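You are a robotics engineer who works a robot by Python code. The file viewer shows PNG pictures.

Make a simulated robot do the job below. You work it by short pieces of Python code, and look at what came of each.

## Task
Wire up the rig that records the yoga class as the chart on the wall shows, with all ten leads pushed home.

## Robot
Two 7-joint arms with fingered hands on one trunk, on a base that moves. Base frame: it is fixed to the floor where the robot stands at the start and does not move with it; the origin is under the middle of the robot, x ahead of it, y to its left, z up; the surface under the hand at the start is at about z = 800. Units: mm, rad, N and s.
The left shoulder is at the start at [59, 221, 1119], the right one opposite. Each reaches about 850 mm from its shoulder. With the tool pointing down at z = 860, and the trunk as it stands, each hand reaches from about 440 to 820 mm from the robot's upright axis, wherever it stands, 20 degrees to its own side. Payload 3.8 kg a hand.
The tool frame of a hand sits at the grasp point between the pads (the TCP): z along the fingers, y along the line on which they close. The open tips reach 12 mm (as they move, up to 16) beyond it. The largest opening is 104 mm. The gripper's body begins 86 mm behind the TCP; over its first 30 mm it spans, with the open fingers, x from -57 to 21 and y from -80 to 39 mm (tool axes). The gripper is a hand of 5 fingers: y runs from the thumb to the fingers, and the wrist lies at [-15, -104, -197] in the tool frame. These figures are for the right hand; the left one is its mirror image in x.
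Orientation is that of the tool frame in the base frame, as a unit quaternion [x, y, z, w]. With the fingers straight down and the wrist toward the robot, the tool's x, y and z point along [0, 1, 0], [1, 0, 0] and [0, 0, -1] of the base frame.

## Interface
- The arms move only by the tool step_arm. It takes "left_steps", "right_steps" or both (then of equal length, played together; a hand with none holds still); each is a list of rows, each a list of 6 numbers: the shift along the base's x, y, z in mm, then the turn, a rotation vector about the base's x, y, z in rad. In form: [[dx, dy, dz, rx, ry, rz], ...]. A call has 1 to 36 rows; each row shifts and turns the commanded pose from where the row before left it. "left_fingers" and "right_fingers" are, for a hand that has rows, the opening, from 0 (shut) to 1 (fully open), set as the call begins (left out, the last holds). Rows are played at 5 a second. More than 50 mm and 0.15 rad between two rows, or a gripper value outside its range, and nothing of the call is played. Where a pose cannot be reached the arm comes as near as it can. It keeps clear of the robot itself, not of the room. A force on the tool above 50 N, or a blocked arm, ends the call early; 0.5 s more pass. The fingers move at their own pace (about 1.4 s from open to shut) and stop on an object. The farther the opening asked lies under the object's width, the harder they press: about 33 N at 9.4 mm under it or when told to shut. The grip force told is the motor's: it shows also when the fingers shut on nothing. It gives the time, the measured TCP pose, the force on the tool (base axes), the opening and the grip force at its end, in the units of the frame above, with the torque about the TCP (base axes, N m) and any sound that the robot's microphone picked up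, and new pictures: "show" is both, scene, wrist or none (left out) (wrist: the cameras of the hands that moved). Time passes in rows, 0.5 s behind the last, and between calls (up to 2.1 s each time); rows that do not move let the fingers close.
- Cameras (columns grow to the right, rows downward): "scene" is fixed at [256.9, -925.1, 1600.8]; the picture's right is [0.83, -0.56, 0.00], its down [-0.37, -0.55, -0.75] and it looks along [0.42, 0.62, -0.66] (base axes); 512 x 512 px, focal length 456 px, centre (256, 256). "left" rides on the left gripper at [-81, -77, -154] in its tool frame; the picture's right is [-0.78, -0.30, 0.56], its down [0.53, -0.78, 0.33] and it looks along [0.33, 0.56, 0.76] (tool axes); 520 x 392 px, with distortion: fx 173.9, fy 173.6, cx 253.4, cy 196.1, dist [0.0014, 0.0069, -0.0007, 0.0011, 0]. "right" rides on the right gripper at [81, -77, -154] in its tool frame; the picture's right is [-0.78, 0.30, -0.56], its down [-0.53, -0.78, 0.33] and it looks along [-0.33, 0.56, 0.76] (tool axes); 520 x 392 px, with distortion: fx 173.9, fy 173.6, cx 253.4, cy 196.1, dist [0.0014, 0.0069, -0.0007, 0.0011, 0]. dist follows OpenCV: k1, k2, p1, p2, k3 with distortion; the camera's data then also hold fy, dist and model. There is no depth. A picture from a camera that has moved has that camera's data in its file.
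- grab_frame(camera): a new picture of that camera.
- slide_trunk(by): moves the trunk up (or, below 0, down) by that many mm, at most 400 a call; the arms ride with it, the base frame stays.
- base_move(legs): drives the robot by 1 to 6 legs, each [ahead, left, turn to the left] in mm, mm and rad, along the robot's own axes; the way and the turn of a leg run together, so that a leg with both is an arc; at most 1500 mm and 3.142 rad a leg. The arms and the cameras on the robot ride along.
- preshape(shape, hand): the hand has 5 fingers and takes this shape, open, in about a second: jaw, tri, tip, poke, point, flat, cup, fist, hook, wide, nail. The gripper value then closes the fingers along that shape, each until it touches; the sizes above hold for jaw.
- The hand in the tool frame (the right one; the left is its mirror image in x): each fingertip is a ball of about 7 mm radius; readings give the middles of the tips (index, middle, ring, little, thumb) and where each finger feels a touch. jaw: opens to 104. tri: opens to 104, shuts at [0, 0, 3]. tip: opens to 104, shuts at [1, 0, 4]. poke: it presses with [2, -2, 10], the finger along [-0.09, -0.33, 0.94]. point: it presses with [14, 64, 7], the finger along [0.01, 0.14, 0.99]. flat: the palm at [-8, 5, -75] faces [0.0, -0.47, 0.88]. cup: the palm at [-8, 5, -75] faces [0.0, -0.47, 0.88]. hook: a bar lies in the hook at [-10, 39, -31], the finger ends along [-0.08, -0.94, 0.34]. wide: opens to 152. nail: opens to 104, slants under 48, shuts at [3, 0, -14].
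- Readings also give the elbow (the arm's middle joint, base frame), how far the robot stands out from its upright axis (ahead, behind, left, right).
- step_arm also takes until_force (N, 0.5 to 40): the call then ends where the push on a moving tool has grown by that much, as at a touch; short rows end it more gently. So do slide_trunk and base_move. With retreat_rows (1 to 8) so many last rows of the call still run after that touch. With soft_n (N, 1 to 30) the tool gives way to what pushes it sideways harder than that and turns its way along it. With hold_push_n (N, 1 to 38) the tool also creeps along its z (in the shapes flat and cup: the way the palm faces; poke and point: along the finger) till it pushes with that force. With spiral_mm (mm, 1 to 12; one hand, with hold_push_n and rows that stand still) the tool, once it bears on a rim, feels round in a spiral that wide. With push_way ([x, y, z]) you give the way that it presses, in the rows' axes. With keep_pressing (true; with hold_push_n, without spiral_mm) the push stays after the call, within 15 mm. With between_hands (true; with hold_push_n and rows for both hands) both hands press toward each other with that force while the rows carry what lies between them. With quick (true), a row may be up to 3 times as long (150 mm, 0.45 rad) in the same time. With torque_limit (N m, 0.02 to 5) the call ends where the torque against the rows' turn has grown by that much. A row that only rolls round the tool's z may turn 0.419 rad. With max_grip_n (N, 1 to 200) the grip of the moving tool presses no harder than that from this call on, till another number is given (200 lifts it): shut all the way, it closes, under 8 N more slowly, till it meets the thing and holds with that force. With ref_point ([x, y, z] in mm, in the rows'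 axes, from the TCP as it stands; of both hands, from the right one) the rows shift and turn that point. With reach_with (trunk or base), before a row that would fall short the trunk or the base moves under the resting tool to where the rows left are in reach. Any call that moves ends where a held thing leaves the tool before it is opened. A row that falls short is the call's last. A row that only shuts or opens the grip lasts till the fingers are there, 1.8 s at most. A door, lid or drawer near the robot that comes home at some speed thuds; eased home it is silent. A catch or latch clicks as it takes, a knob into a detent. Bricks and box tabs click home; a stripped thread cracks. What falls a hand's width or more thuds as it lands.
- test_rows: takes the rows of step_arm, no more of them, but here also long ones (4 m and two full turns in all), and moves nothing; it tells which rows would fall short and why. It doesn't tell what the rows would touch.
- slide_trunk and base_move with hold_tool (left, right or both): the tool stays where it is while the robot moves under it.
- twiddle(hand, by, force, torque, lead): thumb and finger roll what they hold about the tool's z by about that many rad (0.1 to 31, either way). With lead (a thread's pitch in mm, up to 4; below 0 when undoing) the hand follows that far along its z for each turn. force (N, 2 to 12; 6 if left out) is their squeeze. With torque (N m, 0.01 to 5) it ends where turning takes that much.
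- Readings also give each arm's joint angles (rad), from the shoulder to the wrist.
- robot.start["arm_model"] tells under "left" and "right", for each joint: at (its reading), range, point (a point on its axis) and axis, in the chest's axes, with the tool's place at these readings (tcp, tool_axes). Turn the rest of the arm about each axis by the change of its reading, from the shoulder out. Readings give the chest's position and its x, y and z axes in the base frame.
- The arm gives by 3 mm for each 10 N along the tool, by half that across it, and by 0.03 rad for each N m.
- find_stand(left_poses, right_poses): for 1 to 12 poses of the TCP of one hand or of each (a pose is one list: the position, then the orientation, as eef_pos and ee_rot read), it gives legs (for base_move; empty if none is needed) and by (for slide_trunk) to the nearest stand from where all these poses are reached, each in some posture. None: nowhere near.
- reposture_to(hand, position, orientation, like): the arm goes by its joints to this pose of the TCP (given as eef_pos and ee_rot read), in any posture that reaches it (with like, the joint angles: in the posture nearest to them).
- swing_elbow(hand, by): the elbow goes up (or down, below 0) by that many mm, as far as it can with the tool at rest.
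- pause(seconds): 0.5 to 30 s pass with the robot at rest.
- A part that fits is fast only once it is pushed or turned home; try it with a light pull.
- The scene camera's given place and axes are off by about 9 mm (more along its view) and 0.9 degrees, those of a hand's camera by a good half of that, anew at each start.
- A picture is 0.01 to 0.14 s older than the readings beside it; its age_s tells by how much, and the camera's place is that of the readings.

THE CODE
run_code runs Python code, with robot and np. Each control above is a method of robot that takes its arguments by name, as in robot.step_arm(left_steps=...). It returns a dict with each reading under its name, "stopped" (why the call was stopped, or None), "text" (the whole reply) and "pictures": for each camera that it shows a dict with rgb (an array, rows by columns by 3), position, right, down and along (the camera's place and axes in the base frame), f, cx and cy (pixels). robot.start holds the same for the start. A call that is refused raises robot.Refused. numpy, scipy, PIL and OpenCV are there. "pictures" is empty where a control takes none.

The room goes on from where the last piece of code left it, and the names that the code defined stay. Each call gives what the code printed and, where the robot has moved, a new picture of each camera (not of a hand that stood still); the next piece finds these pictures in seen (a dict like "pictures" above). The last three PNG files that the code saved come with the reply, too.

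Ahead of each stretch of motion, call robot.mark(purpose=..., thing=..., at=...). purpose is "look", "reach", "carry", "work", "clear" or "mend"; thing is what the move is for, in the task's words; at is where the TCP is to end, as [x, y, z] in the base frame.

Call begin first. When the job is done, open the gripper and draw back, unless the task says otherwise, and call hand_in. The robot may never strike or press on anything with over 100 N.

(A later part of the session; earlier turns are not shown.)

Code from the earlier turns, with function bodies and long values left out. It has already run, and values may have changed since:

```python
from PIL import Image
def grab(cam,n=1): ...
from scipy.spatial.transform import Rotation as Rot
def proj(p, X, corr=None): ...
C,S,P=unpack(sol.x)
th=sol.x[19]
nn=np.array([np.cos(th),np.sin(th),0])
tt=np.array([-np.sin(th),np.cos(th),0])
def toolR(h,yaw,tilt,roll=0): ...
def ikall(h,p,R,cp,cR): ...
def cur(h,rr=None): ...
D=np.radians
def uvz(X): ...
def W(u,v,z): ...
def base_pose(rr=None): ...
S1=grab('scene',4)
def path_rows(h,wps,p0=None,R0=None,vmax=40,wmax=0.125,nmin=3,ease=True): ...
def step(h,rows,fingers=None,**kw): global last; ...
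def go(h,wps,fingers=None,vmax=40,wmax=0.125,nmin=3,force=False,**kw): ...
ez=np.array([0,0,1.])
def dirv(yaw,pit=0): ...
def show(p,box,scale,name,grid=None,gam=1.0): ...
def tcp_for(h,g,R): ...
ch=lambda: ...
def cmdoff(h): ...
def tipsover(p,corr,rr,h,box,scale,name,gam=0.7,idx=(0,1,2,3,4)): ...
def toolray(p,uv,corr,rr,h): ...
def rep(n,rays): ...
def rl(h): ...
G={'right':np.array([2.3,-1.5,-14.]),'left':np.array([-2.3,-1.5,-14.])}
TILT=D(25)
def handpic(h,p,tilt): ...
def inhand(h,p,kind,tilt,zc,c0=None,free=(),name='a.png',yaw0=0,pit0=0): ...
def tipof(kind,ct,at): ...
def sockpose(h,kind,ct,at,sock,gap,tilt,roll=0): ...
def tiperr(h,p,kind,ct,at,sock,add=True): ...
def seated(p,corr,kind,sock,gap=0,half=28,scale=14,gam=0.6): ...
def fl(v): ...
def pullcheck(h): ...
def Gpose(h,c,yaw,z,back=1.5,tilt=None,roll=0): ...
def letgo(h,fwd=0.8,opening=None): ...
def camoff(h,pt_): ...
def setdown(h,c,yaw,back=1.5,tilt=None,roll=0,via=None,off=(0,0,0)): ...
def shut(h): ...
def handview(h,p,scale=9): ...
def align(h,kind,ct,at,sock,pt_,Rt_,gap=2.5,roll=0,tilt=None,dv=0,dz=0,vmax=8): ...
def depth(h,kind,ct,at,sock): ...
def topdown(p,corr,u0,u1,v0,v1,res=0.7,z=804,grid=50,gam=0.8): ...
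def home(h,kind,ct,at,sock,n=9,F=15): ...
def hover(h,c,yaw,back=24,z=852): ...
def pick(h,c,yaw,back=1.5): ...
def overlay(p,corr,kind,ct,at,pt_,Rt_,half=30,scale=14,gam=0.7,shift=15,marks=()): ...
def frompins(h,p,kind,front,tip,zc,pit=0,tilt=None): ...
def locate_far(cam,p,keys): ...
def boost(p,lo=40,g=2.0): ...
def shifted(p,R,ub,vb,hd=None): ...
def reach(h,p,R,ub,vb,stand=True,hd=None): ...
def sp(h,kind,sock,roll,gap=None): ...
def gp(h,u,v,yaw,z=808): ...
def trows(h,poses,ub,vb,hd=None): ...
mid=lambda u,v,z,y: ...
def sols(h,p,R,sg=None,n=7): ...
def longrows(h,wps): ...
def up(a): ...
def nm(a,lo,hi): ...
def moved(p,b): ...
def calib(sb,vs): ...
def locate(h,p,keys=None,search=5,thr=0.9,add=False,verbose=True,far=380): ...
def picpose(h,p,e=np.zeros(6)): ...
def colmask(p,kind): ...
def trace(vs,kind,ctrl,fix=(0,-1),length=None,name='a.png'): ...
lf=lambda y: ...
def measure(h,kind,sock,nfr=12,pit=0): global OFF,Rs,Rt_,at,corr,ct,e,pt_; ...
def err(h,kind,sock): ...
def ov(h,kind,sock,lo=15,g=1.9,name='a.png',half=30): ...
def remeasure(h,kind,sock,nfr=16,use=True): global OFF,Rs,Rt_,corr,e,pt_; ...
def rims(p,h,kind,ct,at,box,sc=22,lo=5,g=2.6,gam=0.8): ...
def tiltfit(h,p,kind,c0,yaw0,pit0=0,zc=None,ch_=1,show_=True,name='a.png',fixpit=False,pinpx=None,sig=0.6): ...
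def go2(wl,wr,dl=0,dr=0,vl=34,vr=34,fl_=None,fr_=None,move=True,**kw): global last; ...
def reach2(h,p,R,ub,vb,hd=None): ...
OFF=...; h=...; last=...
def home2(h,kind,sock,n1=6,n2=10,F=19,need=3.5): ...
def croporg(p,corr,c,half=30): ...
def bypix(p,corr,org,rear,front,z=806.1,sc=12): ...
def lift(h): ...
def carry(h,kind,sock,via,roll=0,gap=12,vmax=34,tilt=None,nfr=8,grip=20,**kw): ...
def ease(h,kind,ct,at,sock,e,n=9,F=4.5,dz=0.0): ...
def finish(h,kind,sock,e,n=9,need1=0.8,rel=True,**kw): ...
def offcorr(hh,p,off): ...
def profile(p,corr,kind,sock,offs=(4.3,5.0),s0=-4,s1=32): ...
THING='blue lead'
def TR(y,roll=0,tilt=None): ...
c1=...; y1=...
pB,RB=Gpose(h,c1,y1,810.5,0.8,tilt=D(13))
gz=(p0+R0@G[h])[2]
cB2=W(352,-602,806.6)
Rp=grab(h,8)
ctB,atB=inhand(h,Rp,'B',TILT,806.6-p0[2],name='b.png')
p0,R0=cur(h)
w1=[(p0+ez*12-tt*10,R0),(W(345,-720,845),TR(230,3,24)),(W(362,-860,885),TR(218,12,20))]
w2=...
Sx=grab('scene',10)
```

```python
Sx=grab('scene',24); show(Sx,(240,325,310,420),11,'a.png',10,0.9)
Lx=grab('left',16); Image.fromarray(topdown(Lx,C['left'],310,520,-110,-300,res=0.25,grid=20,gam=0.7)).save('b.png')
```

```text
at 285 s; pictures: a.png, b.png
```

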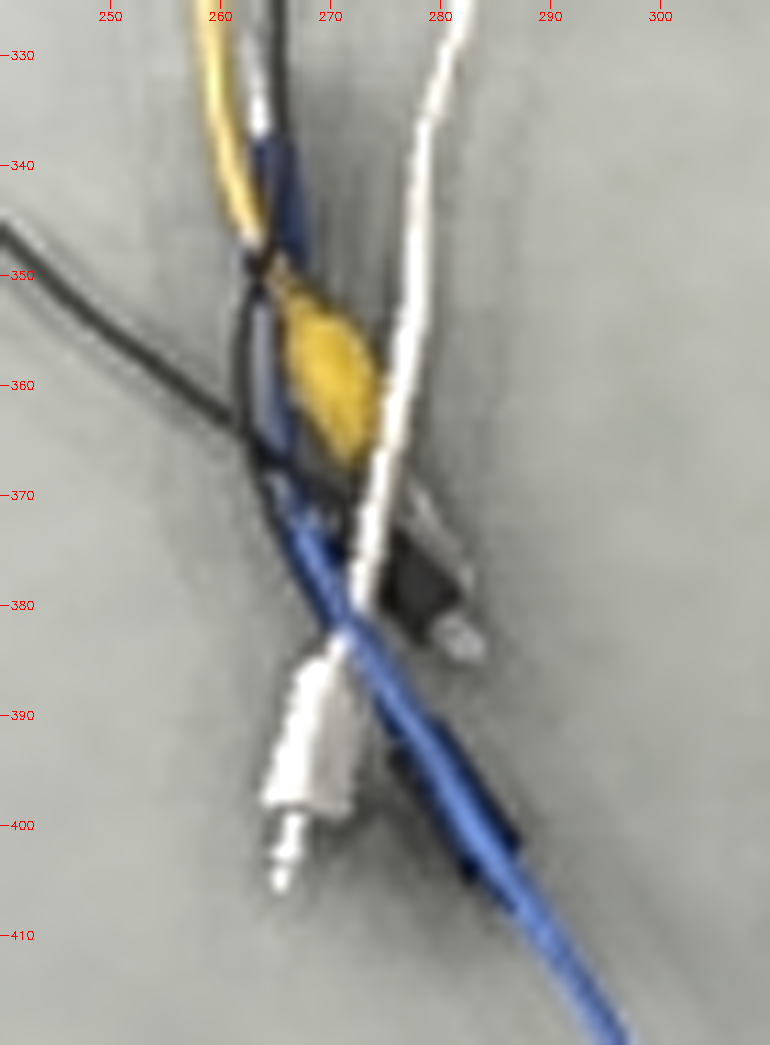

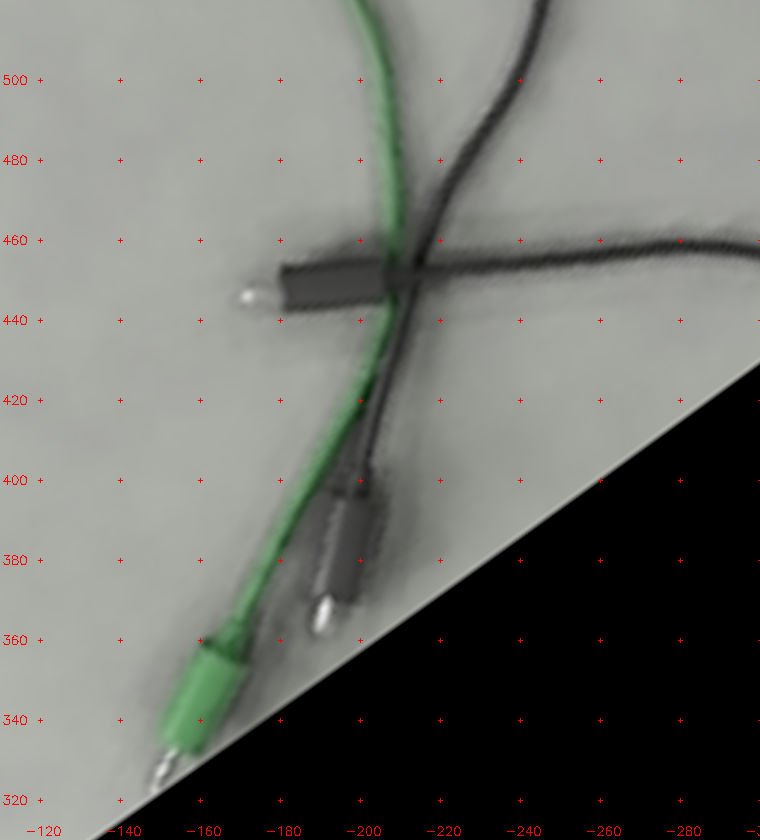

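```python
w1=[(W(350,-985,905),TR(205,20,18))]
w2=[(W(450,-985,965),TR(160,22,16)),(W(550,-900,1030),TR(105,16,15)),(W(620,-810,1040),TR(55,5,20)),(W(665,-720,985),TR(15,-8))]
print(robot.test_rows(right_steps=longrows(h,w1+w2+[sp(h,'B','SIN',-16,14)]))['text'].split('\n')[0])
go(h,w1,vmax=14); rl(h)
Sx=grab('scene',12); Image.fromarray(topdown(Sx,C['scene'],290,820,-100,-850,res=0.7)).save('c.png'); show(Sx,(245,330,335,450),9,'a.png',10,0.9)
```

```text
every row is in reach
12 every row is in reach
t 287.7 stopped None
right [ 484.7 -926.1  905.3] uvz [ 349.16 -985.23  905.3 ] F [0.7, 0.1, 0.0] T [0.0, 0.0, 0.02] gap 4.7 grip 9.2 q [1.134, 1.714, -1.059, 1.525, 1.778, -1.861, -2.016] elbow [243.6, -877.3, 1133.4]
  > right joints allow a turn about the tool's z of: [3.84, -0.175]
['fingertips: [[3.7, 8.9, -12.6], [-8.2, -1.8, -59.5], [-25.5, -4.2, -66.1], [-37.3, -5.5, -71.0], [4.8, -13.4, -14.5]]', 'touch: [[4.0, 3.5, -12.5], -, -, -, [4.9, -9.2, -13.7]]']
at 288 s; pictures: scene, right, c.png, a.png
```

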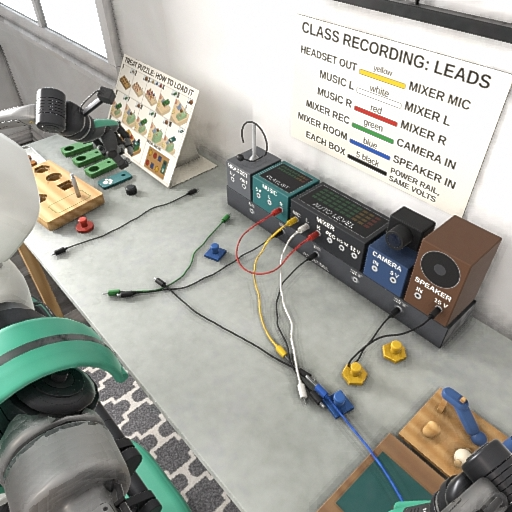

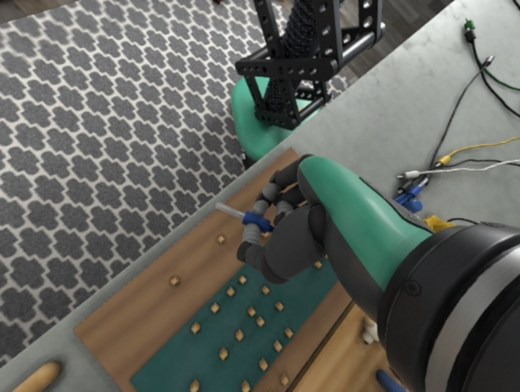

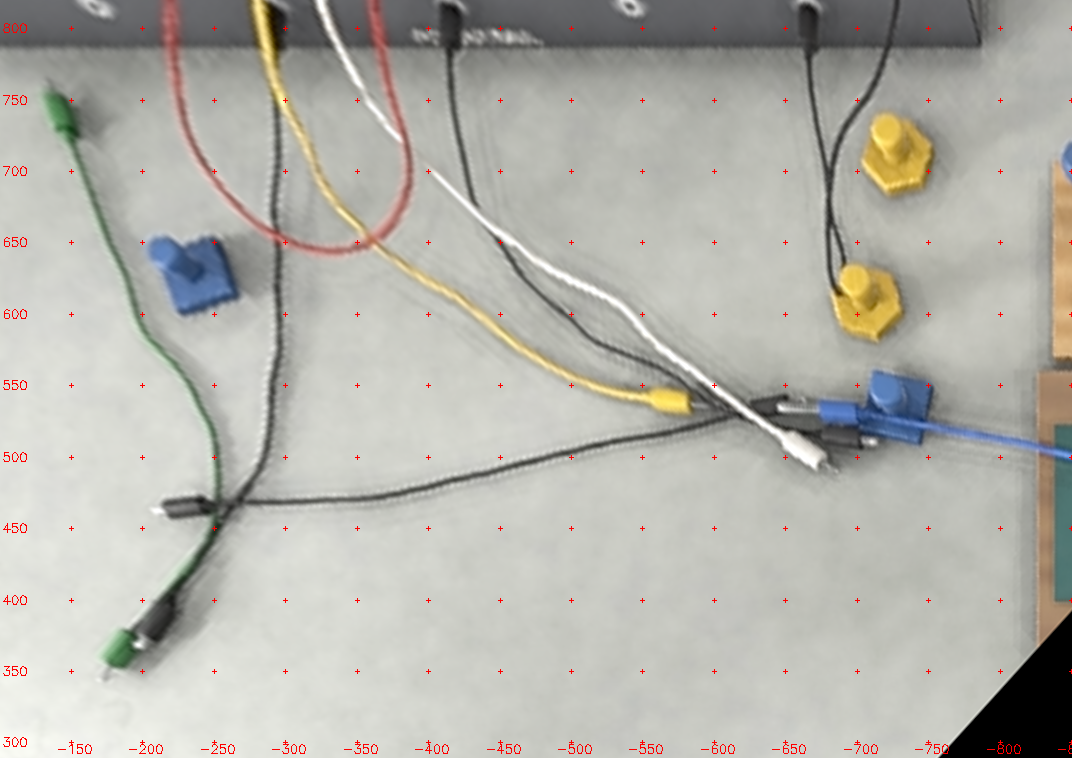

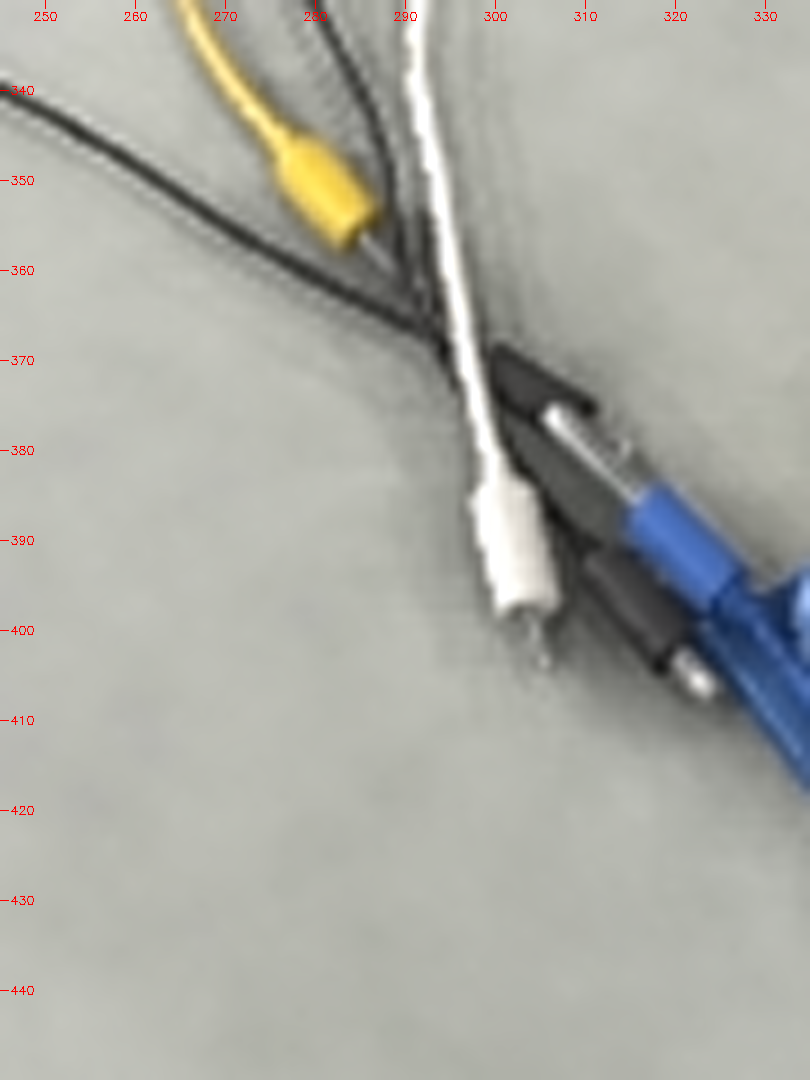

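```python
def TRw(y,roll=0,tilt=25): return toolR(h,th+D(y),D(tilt),D(roll))
ub,vb=uvz(np.r_[base_pose()[0],0])[:2]; hb=base_pose()[1]
cands={'a':[(W(410,-930,1010),TRw(160,15,25)),(W(480,-810,1130),TRw(110,5,50)),(W(520,-700,1210),TRw(80,0,70)),(W(505,-700,1285),TRw(70,0,75)),(W(400,-760,1275),TRw(70,0,75)),(W(420,-770,1215),TRw(60,0,72)),(W(560,-760,1120),TRw(30,0,55)),(W(670,-725,990),TRw(8,-10,32))],
'b':[(W(410,-930,1010),TRw(150,15,25)),(W(480,-810,1130),TRw(95,5,45)),(W(520,-700,1210),TRw(60,0,60)),(W(505,-700,1285),TRw(50,0,65)),(W(400,-760,1275),TRw(55,0,65)),(W(420,-770,1215),TRw(50,0,62)),(W(560,-760,1120),TRw(25,0,48)),(W(670,-725,990),TRw(8,-10,30))]}
for k,via in cands.items():
    print(k,robot.test_rows(right_steps=longrows(h,via+[sp(h,'B','SIN',-16,14)]))['text'].split('\n')[0])
    print(' | '.join(reach2(h,p_,R_,ub,vb,hb) for p_,R_ in via))
```

```text
a right hand would fall short: row 9 (row 9: joint 1, 2 at its end (1 is at the shoulder); short by 19.0 mm and 0.035 rad; another posture of the arm reaches the last pose; with reach_with the robot looks for a place from which the rows are in reach)
  72  0.24 |  101  0.30 |  225  0.56 |  241  0.50 |  251  0.46 |  294  0.29 |  324  0.18 |  206  0.41
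b right hand would fall short: row 9 (row 9: joint 1, 2 at its end (1 is at the shoulder); short by 19.0 mm and 0.035 rad; another posture of the arm reaches the last pose; with reach_with the robot looks for a place from which the rows are in reach)
  74  0.26 |  144  0.49 |  281  0.34 |  280  0.34 |  281  0.34 |  314  0.21 |  315  0.21 |  200  0.40
at 288 s; pictures: scene
```

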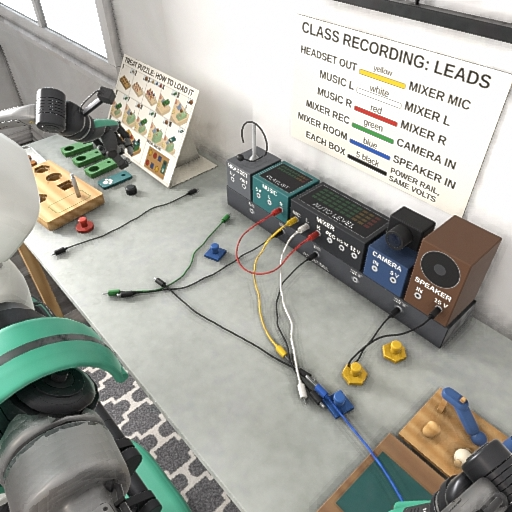

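```python
tail=[(W(520,-700,1210),TRw(70,0,65)),(W(505,-700,1285),TRw(60,0,70)),(W(400,-760,1275),TRw(60,0,70)),(W(420,-770,1215),TRw(55,0,66)),(W(560,-760,1120),TRw(28,0,50)),(W(670,-725,990),TRw(8,-10,30))]
heads={'a':[(W(420,-900,960),TRw(195,18,20)),(W(490,-810,1060),TRw(140,10,30))],
'b':[(W(450,-900,950),TRw(185,15,20)),(W(520,-800,1050),TRw(120,8,30))],
'c':[(W(400,-860,920),TRw(205,15,20)),(W(480,-780,1020),TRw(150,10,25)),(W(520,-730,1120),TRw(100,5,45))],
'd':[(W(480,-930,970),TRw(175,15,20)),(W(560,-820,1080),TRw(110,8,35))],
'e':[(W(480,-880,930),TRw(195,15,20)),(W(540,-790,1030),TRw(135,8,25)),(W(540,-730,1130),TRw(90,4,45))]}
for k,hd_ in heads.items():
    via=hd_+tail; rows=path_rows(h,via+[sp(h,'B','SIN',-16,14)],vmax=36,wmax=0.14)
    print(k,len(rows),robot.test_rows(right_steps=longrows(h,via+[sp(h,'B','SIN',-16,14)]))['text'].split('\n')[0][:200])
Q,mar,El,sl=ikall(h,*cur(h),*ch()); q=np.array(last[h+'_joint angles']); i=np.argsort(np.abs(Q-q).sum(1))[:1]; print(Q[i],uvz(El[i[0]]),uvz(np.array(last['chest position'])))
```

```text
a 44 every row is in reach
b 43 every row is in reach
c 45 right hand would fall short: row 10 (row 10: joint 1, 2 at its end (1 is at the shoulder); short by 19.0 mm and 0.035 rad; another posture of the arm reaches the last pose; with reach_with the robot l
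d 42 every row is in reach
e 45 every row is in reach
[[ 1.17  1.72 -1.09  1.53  1.77 -1.87 -2.02]] [ 114.03 -903.31 1135.41] [  79.09 -389.76 1127.7 ]
at 288 s; pictures: scene
```

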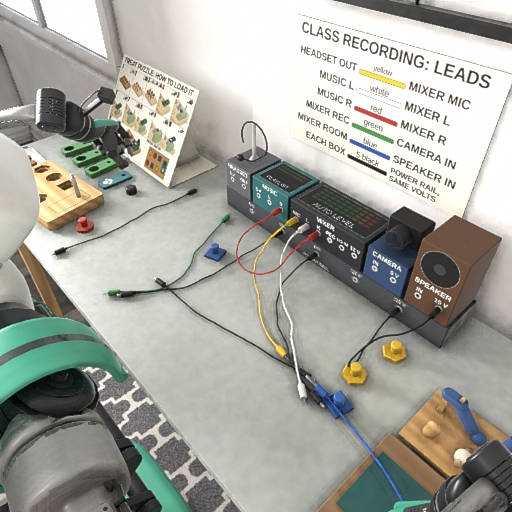

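```python
via=[(W(430,-905,975),TRw(190,17,20)),(W(488,-812,1070),TRw(135,10,30))]+tail
t=robot.test_rows(right_steps=longrows(h,via+[sp(h,'B','SIN',-16,14)]))['text'].split('\n')[0]; print(t)
if 'every row' in t:
    go(h,via[:4],vmax=32,wmax=0.14); rl(h)
    Sx=grab('scene',12); show(Sx,(245,300,385,460),7,'a.png',10,0.9)
```

```text
right hand would fall short: row 9 (row 9: joint 1, 2 at its end (1 is at the shoulder); short by 19.0 mm and 0.035 rad; another posture of the arm reaches the last pose; with reach_with the robot looks for a place from which the rows are in reach)
at 288 s; pictures: scene
```

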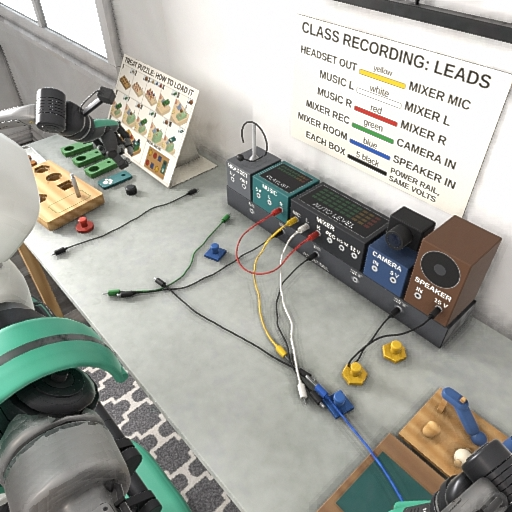

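```python
def test_split(h,via1,rest,**kw):
    rows=path_rows(h,via1,**kw); p0,R0=via1[-1]
    for p,R in rest: rows.append(fl(p-p0)+fl(Rot.from_matrix(R@R0.T).as_rotvec())); p0,R0=p,R
    return len(rows),robot.test_rows(right_steps=rows[:36])['text'].split('\n')[0][:60]
rng=np.random.default_rng(0)
heads['f']=[(W(470,-900,940),TRw(190,12,20)),(W(520,-800,1040),TRw(130,4,28))]
heads['g']=[(W(460,-880,940),TRw(180,8,22)),(W(510,-790,1040),TRw(110,0,32))]
for k in 'befg':
    out=[]
    for j in range(4):
        hd_=[(p+(rng.normal(0,12,3) if j else 0),R) for p,R in heads[k]]
        out.append(test_split(h,hd_+tail[:2],tail[2:]+[sp(h,'B','SIN',-16,14)],vmax=34,wmax=0.14))
    print(k,[(n,'OK' if 'every' in t else 'no') for n,t in out])
```

```text
b [(30, 'OK'), (30, 'OK'), (31, 'OK'), (29, 'OK')]
e [(32, 'OK'), (33, 'OK'), (32, 'OK'), (32, 'OK')]
f [(31, 'OK'), (31, 'OK'), (31, 'OK'), (31, 'OK')]
g [(30, 'OK'), (30, 'OK'), (29, 'OK'), (29, 'OK')]
at 288 s; pictures: scene
```

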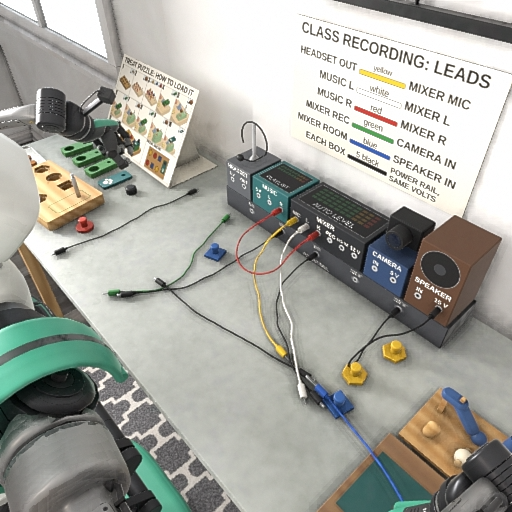

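```python
go(h,heads['b']+tail[:2],vmax=34,wmax=0.14); rl(h)
Sx=grab('scene',12); show(Sx,(245,300,385,460),7,'a.png',10,0.9)
```

```text
25 every row is in reach
t 293.5 stopped None
right [ 600.3 -620.5 1284.1] uvz [ 506.73 -699.   1284.1 ] F [0.1, 0.1, -0.4] T [0.02, 0.0, -0.01] gap 4.4 grip 8.6 q [1.785, 1.803, -0.869, 2.107, 1.915, -0.895, 1.428] elbow [201.7, -880.4, 1130.9]
  > right joints allow a turn about the tool's z of: [1.92, -1.396]
['fingertips: [[6.3, 8.0, -12.5], [-8.2, -1.8, -59.5], [-25.5, -4.2, -66.1], [-37.3, -5.5, -71.0], [5.8, -14.3, -15.2]]', 'touch: [[6.4, 3.9, -12.4], -, -, -, [5.6, -9.1, -14.2]]']
at 299 s; pictures: scene, right, a.png
```

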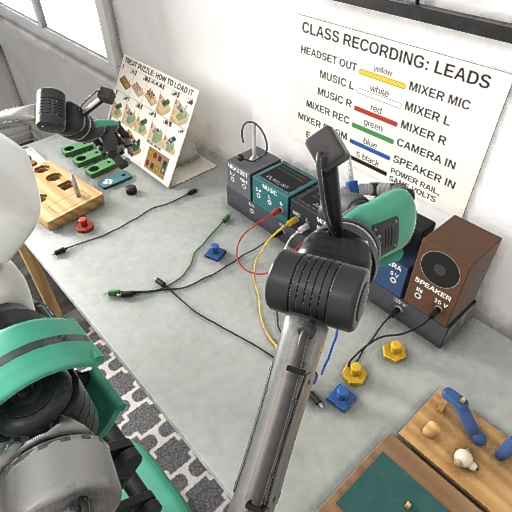

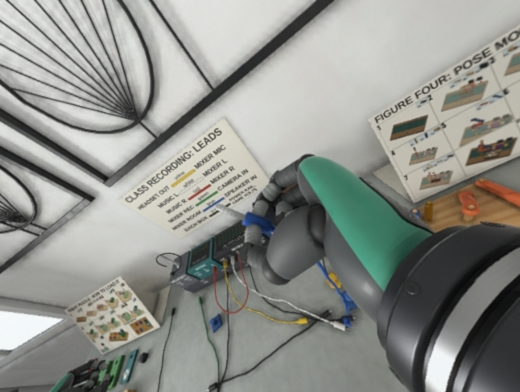

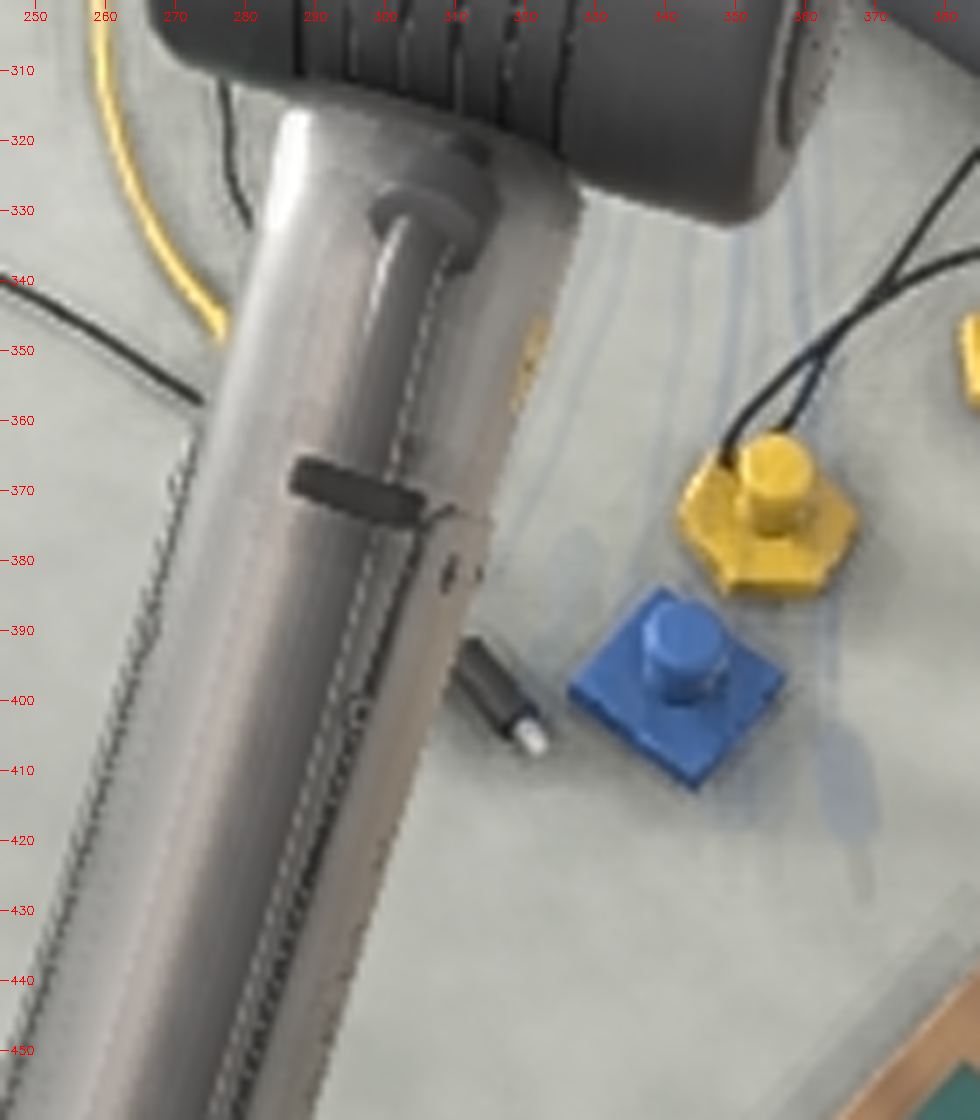

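```python
Rs=grab(h,6); S2=grab('scene',1)
def knobpose(p,name=None,u=530,v=-725,half=45):
    a=topdown(p,C['scene'],u-half,u+half,v+half,v-half,res=0.2,z=809,grid=10,gam=1); return a
Image.fromarray(np.hstack([knobpose(S1),knobpose(Sx),knobpose(S2)])).save('a.png')
pb,Rb=picpose(h,Rs)
Image.fromarray(overlay(Rs,C[h],'B',ctB,atB,pb,Rb,half=36,scale=14,gam=0.7)).save('b.png')
Image.fromarray(np.clip(S2['rgb'],0,255).astype(np.uint8)).resize((1024,1024),Image.LANCZOS).save('c.png')
```

```text
at 305 s; pictures: a.png, b.png, c.png
```

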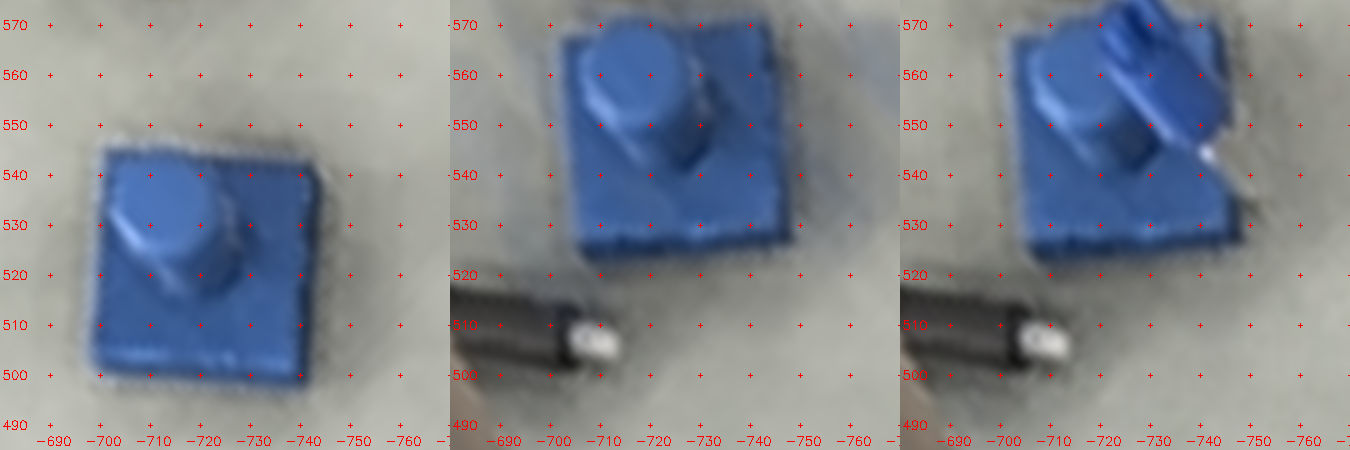

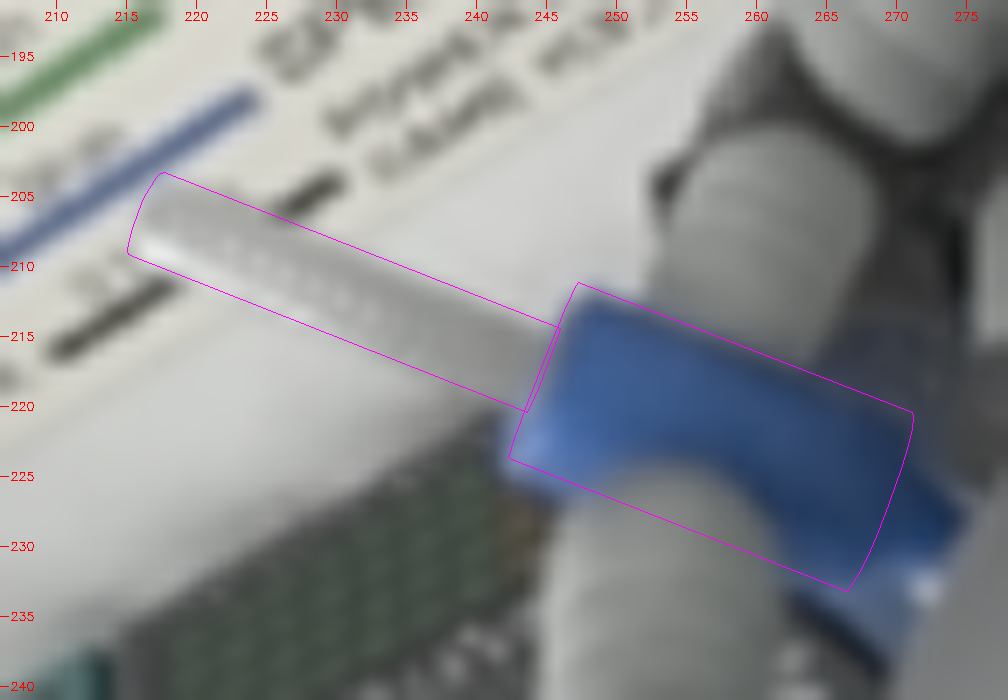

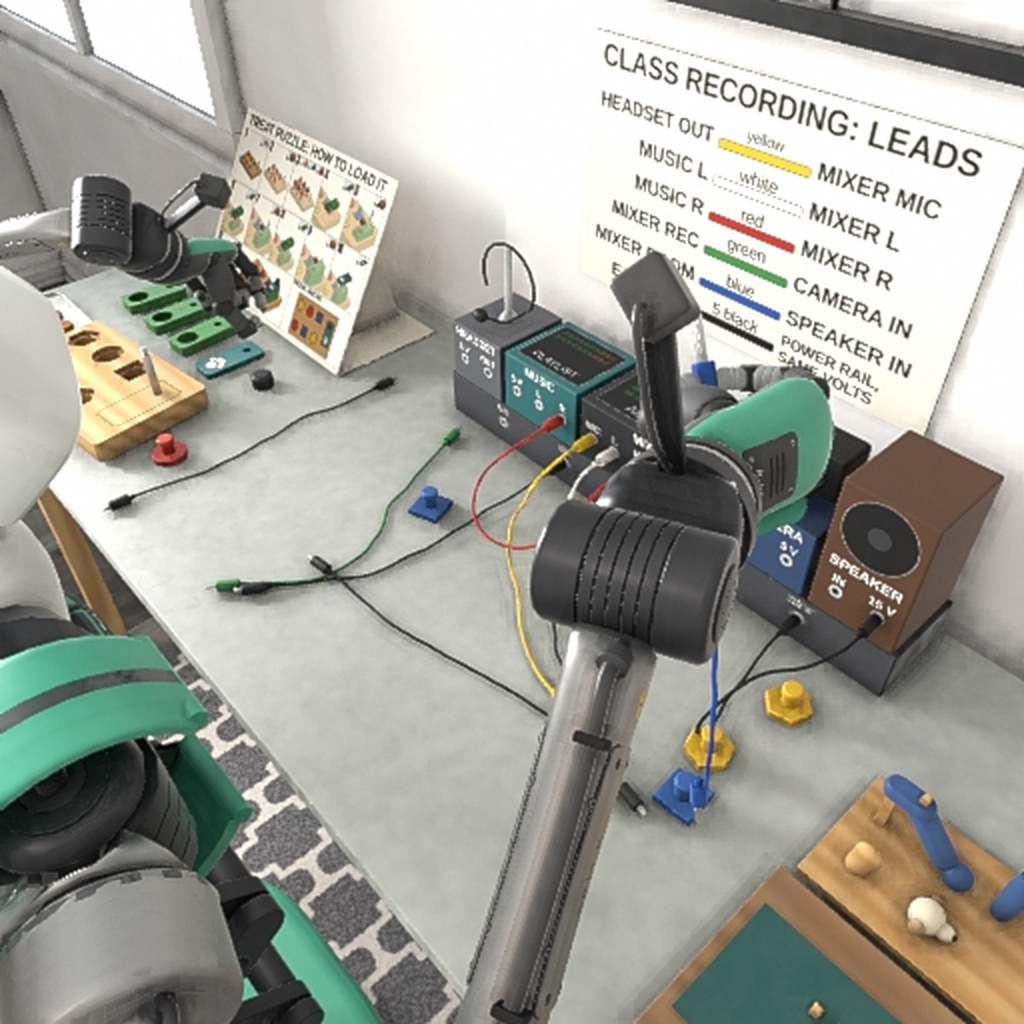

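```python
pT,RT=sockpose(h,'B',ctB,atB,'SIN',13,TILT,D(-14)); pT=pT-OFF
via=[(W(440,-715,1278),TRw(60,0,70)),(W(378,-728,1255),TRw(58,0,70)),(W(385,-735,1205),TRw(55,0,67)),(W(455,-748,1158),TRw(45,0,60)),(W(565,-762,1115),TRw(28,0,50)),(W(660,-738,1035),TRw(10,-7,35)),(W(708,-712,945),TRw(1,-13,26)),(pT,RT)]
print(uvz(pT))
robot.mark(purpose='carry',thing=THING,at=fl(pT))
r=go(h,via,vmax=27,wmax=0.12)
if r:
    rl(h); Rs=grab(h,8); corr,pt_,Rt_=locate(h,Rs); pb,Rb=picpose(h,Rs); OFF=pt_-pb; print(uvz(OFF)); ct,at=ctB,atB; e=err(h,'B','SIN'); ov(h,'B','SIN',half=38)
    Sx=grab('scene',8); show(Sx,(300,260,470,460),5,'b.png',10,0.8)
```

```text
[ 736.18 -710.92  889.04]
28 every row is in reach
t 311.8 stopped None
right [ 827.9 -599.1  889.2] uvz [ 735.07 -709.93  889.2 ] F [0.1, 0.1, -0.1] T [-0.02, -0.02, -0.01] gap 4.5 grip 9.2 q [1.422, 0.614, -1.332, 1.325, 0.337, -1.763, 2.239] elbow [463.0, -696.5, 1042.0]
  > right joints allow a turn about the tool's z of: [1.396, -1.92]
['fingertips: [[4.6, 8.0, -13.3], [-8.2, -1.8, -59.5], [-25.5, -4.2, -66.1], [-37.3, -5.5, -71.0], [4.5, -14.1, -14.9]]', 'touch: [[3.9, 4.0, -12.7], -, -, -, [4.3, -9.2, -14.5]]']
locate ['CIN', 'C5', 'SIN'] true - reading (uvz) [-0.49 -0.24  0.33] res 0.08
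[-0.03  0.4   0.16]
tip - socket (u,v,z) [-14.53   0.54   0.84] axis yaw,pitch [-0.19  0.19]
at 312 s; pictures: scene, right, a.png, b.png
```

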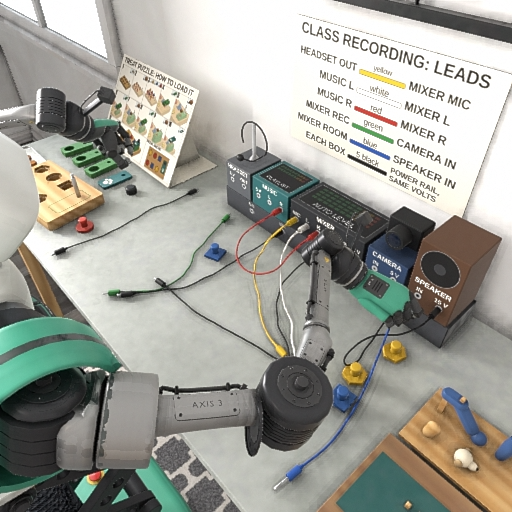

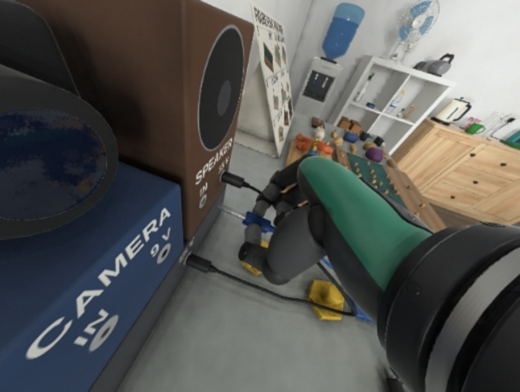

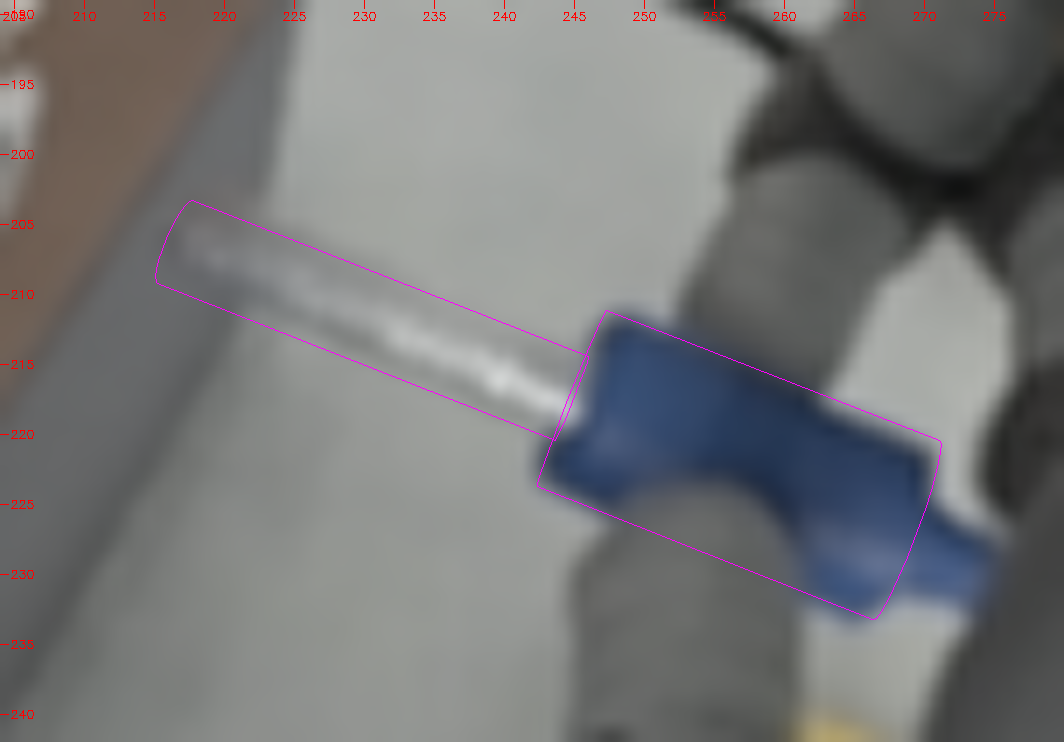

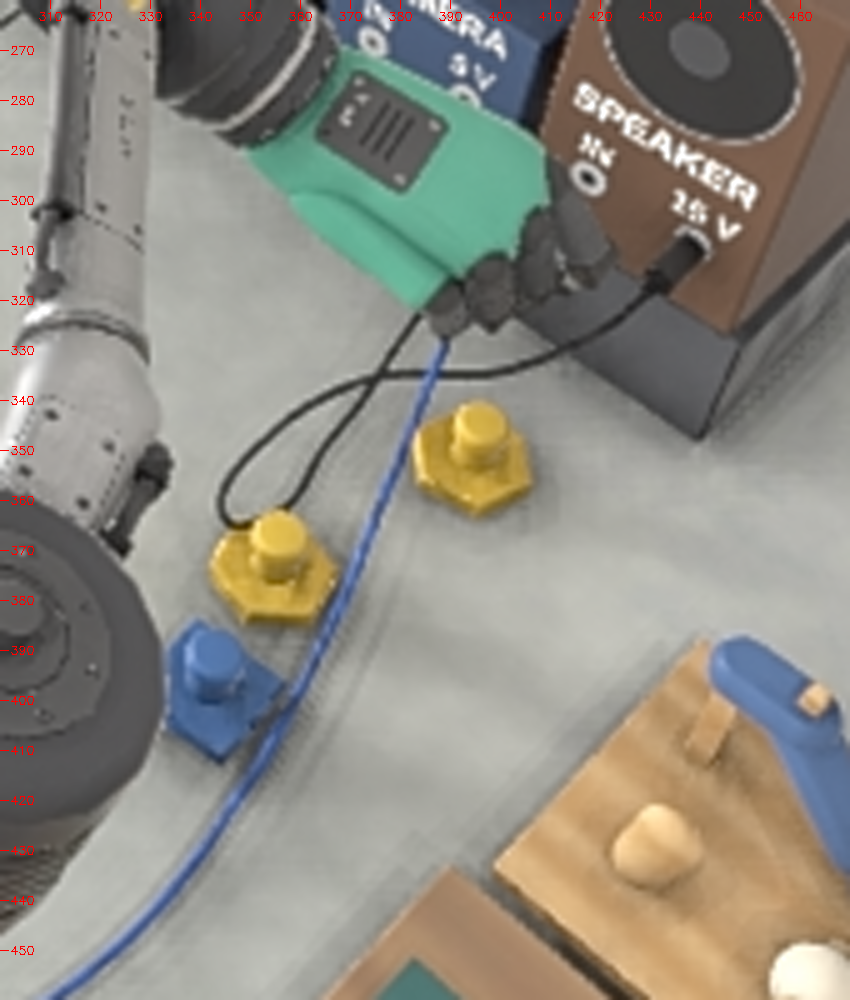

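```python
ct,at=frompins(h,Rs,'B',(244.6,217.9),(216.3,206.9),12.0); e=err(h,'B','SIN')
align(h,'B',ct,at,'SIN',pt_,Rt_,gap=4,roll=D(-14)); remeasure(h,'B','SIN',8); ov(h,'B','SIN',half=38)
Sx=grab('scene',8); q_=proj(Sx,np.array([pt_+Rt_@tipof('B',ct,at),S['SIN']]),C['scene']); print(q_); show(Sx,(400,280,440,320),18,'b.png',5,0.8)
```

```text
pin length 29.9 centre [-2.2  1.5 12. ] yaw -1.3
tip - socket (u,v,z) [-14.46   1.08   0.5 ] axis yaw,pitch [0.04 0.13]
t 313.1 stopped None
right [ 840.  -599.1  889.6] uvz [ 747.05 -711.64  889.6 ] F [0.5, 0.4, -0.4] T [0.02, 0.01, 0.0] gap 4.5 grip 8.6 q [1.431, 0.585, -1.326, 1.258, 0.335, -1.733, 2.215] elbow [471.1, -686.3, 1040.6]
  > right joints allow a turn about the tool's z of: [1.047, -1.92]
locate ['CIN', 'C5', 'SIN'] true - reading (uvz) [-1.68 -0.29 -0.42] res 0.06
new OFF [-0.23  1.67  0.07] old [-0.03  0.4   0.16]
tip - socket (u,v,z) [-3.51 -1.37  0.01] axis yaw,pitch [ 0.01 -0.14]
[[417.27 296.88]
 [417.67 295.65]]
at 313 s; pictures: scene, right, a.png, b.png
```

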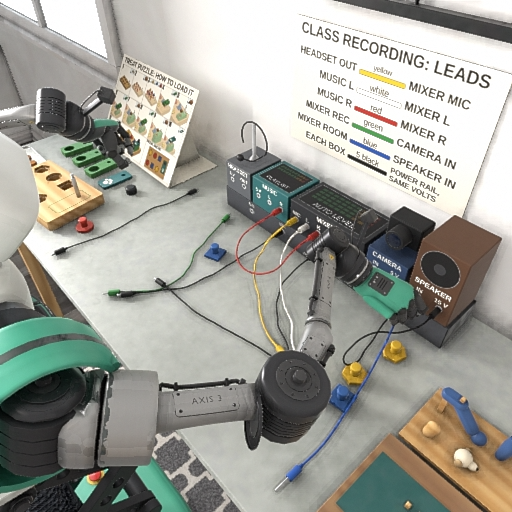

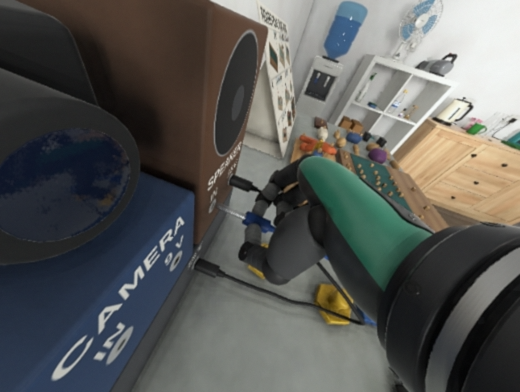

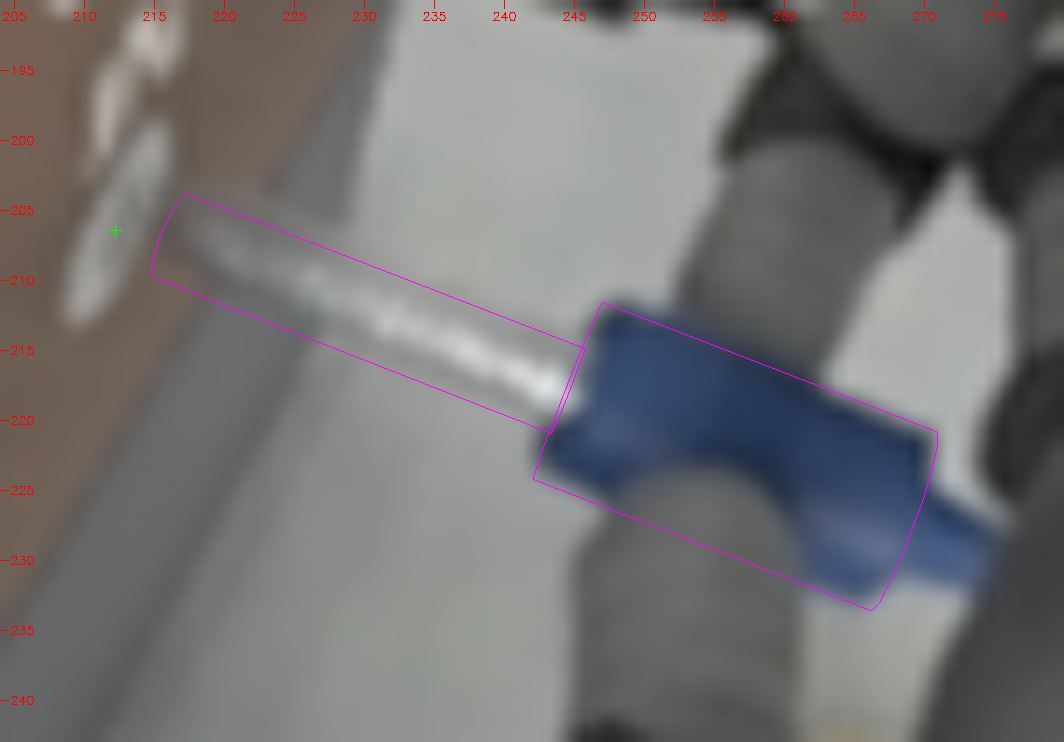

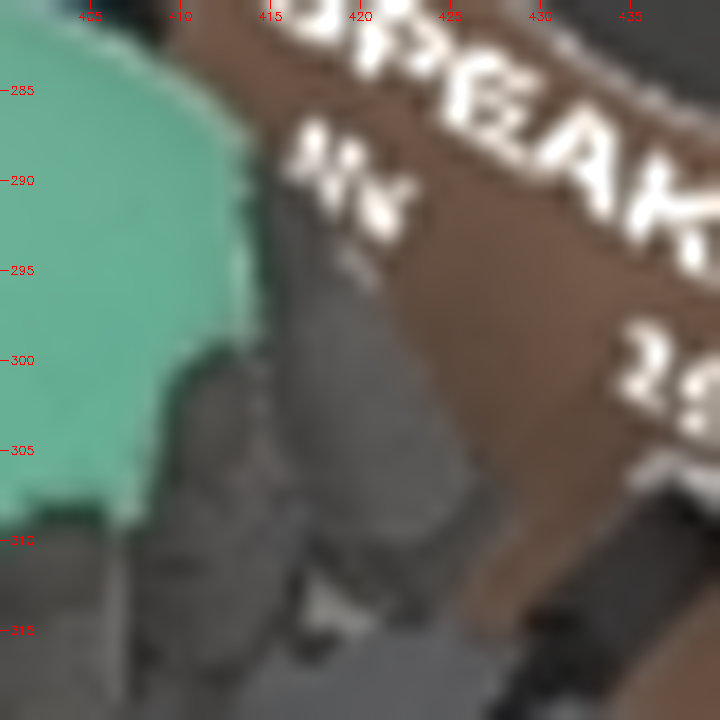

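```python
d=ease(h,'B',ct,at,'SIN',np.array([-3.5,-1.1,0.3]),n=10); remeasure(h,'B','SIN',8,use=False); ov(h,'B','SIN',half=38)
```

```text
t 315.6 stopped None
right [ 844.7 -598.3  888.6] uvz [ 751.82 -711.51  888.6 ] F [-3.2, -0.9, -0.7] T [0.01, -0.02, -0.03] gap 4.5 grip 11.0 q [1.435, 0.564, -1.325, 1.22, 0.33, -1.717, 2.21] elbow [473.1, -682.1, 1041.0]
  > right joints allow a turn about the tool's z of: [0.873, -1.92]
['mean force: [-2.11, -0.79, -0.33]', 'fingertips: [[4.6, 8.0, -13.3], [-8.7, -2.7, -59.1], [-25.5, -4.2, -66.1], [-37.3, -5.5, -71.0], [2.3, -13.9, -14.8]]', 'touch: [[4.0, 4.1, -12.0], -, -, -, [2.8, -9.1, -13.7]]']
tip by readings [ 2.81 -0.31 -0.52]
locate ['CIN', 'C5'] true - reading (uvz) [-1.2   0.26  0.7 ] res 0.06
tip - socket (u,v,z) [0.89 0.04 2.09] axis yaw,pitch [-0.   -0.03]
at 316 s; pictures: scene, right, a.png
```

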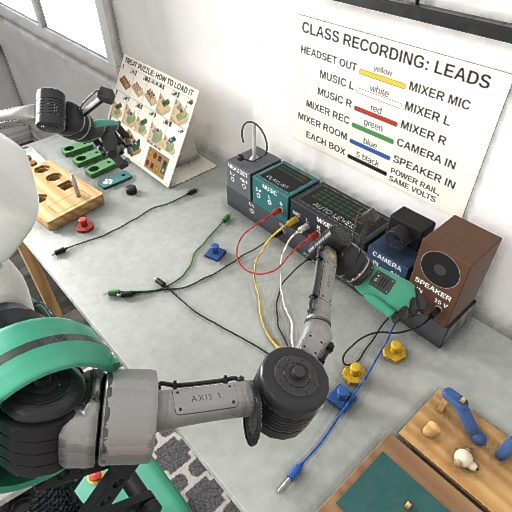

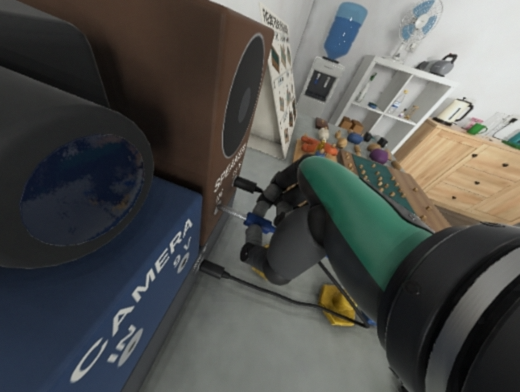

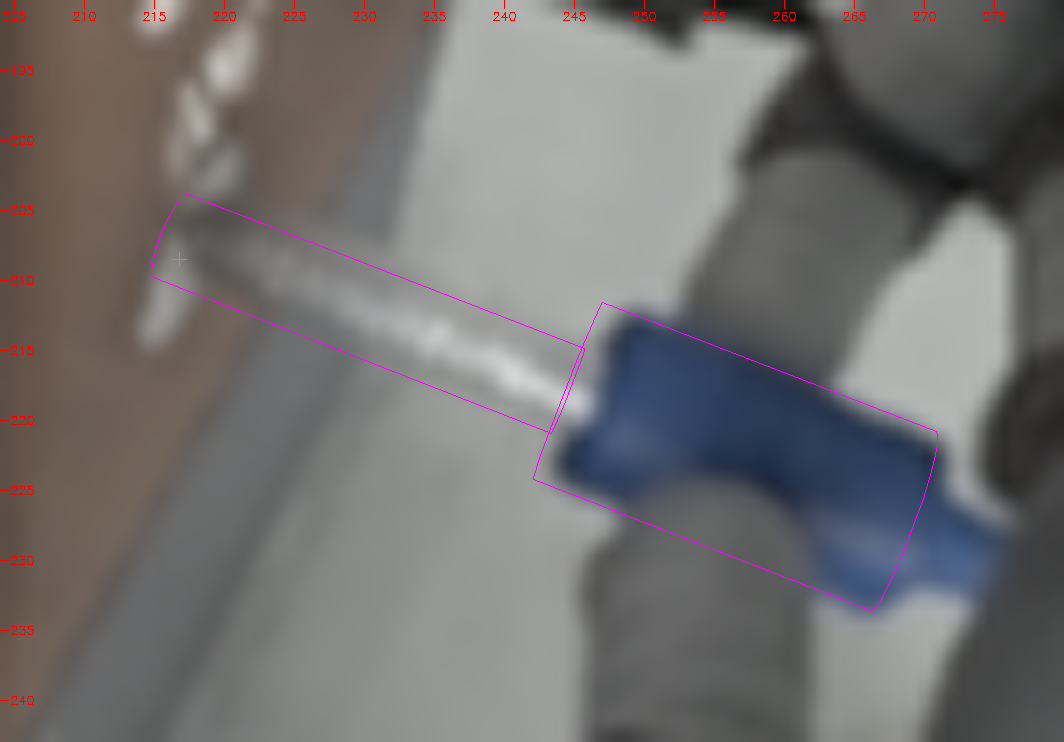

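```python
d=-tt*0.9-ez*1.2
step(h,[fl(d/2)+[0,0,0]]*2+[[0]*6]*7,hold_push_n=6.5,push_way=fl(nn),max_grip_n=12); rl(h); depth(h,'B',ct,at,'SIN'); remeasure(h,'B','SIN',8,use=False); ov(h,'B','SIN',half=38)
```

```text
t 317.6 stopped None
right [ 847.1 -598.6  887. ] uvz [ 754.15 -712.15  887.  ] F [-5.1, -0.6, -1.2] T [-0.01, -0.06, 0.12] gap 5.2 grip 12.6 q [1.435, 0.553, -1.325, 1.199, 0.326, -1.705, 2.203] elbow [470.2, -675.6, 1041.7]
  > right joints allow a turn about the tool's z of: [0.873, -1.92]
['mean force: [-3.71, 0.16, -0.6]', 'fingertips: [[4.6, 8.0, -13.3], [-8.7, -2.7, -59.1], [-24.6, -4.3, -64.8], [-37.3, -5.2, -70.1], [0.8, -14.4, -14.3]]', 'touch: [[2.3, 3.9, -13.1], -, -, -, [3.9, -9.0, -13.9]]']
tip by readings [ 5.16 -0.87 -2.22]
locate ['CIN', 'C5'] true - reading (uvz) [-0.51  0.51  0.83] res 0.07
tip - socket (u,v,z) [ 5.3   0.51 -1.27] axis yaw,pitch [ 0.08 -0.06]
at 318 s; pictures: scene, right, a.png
```

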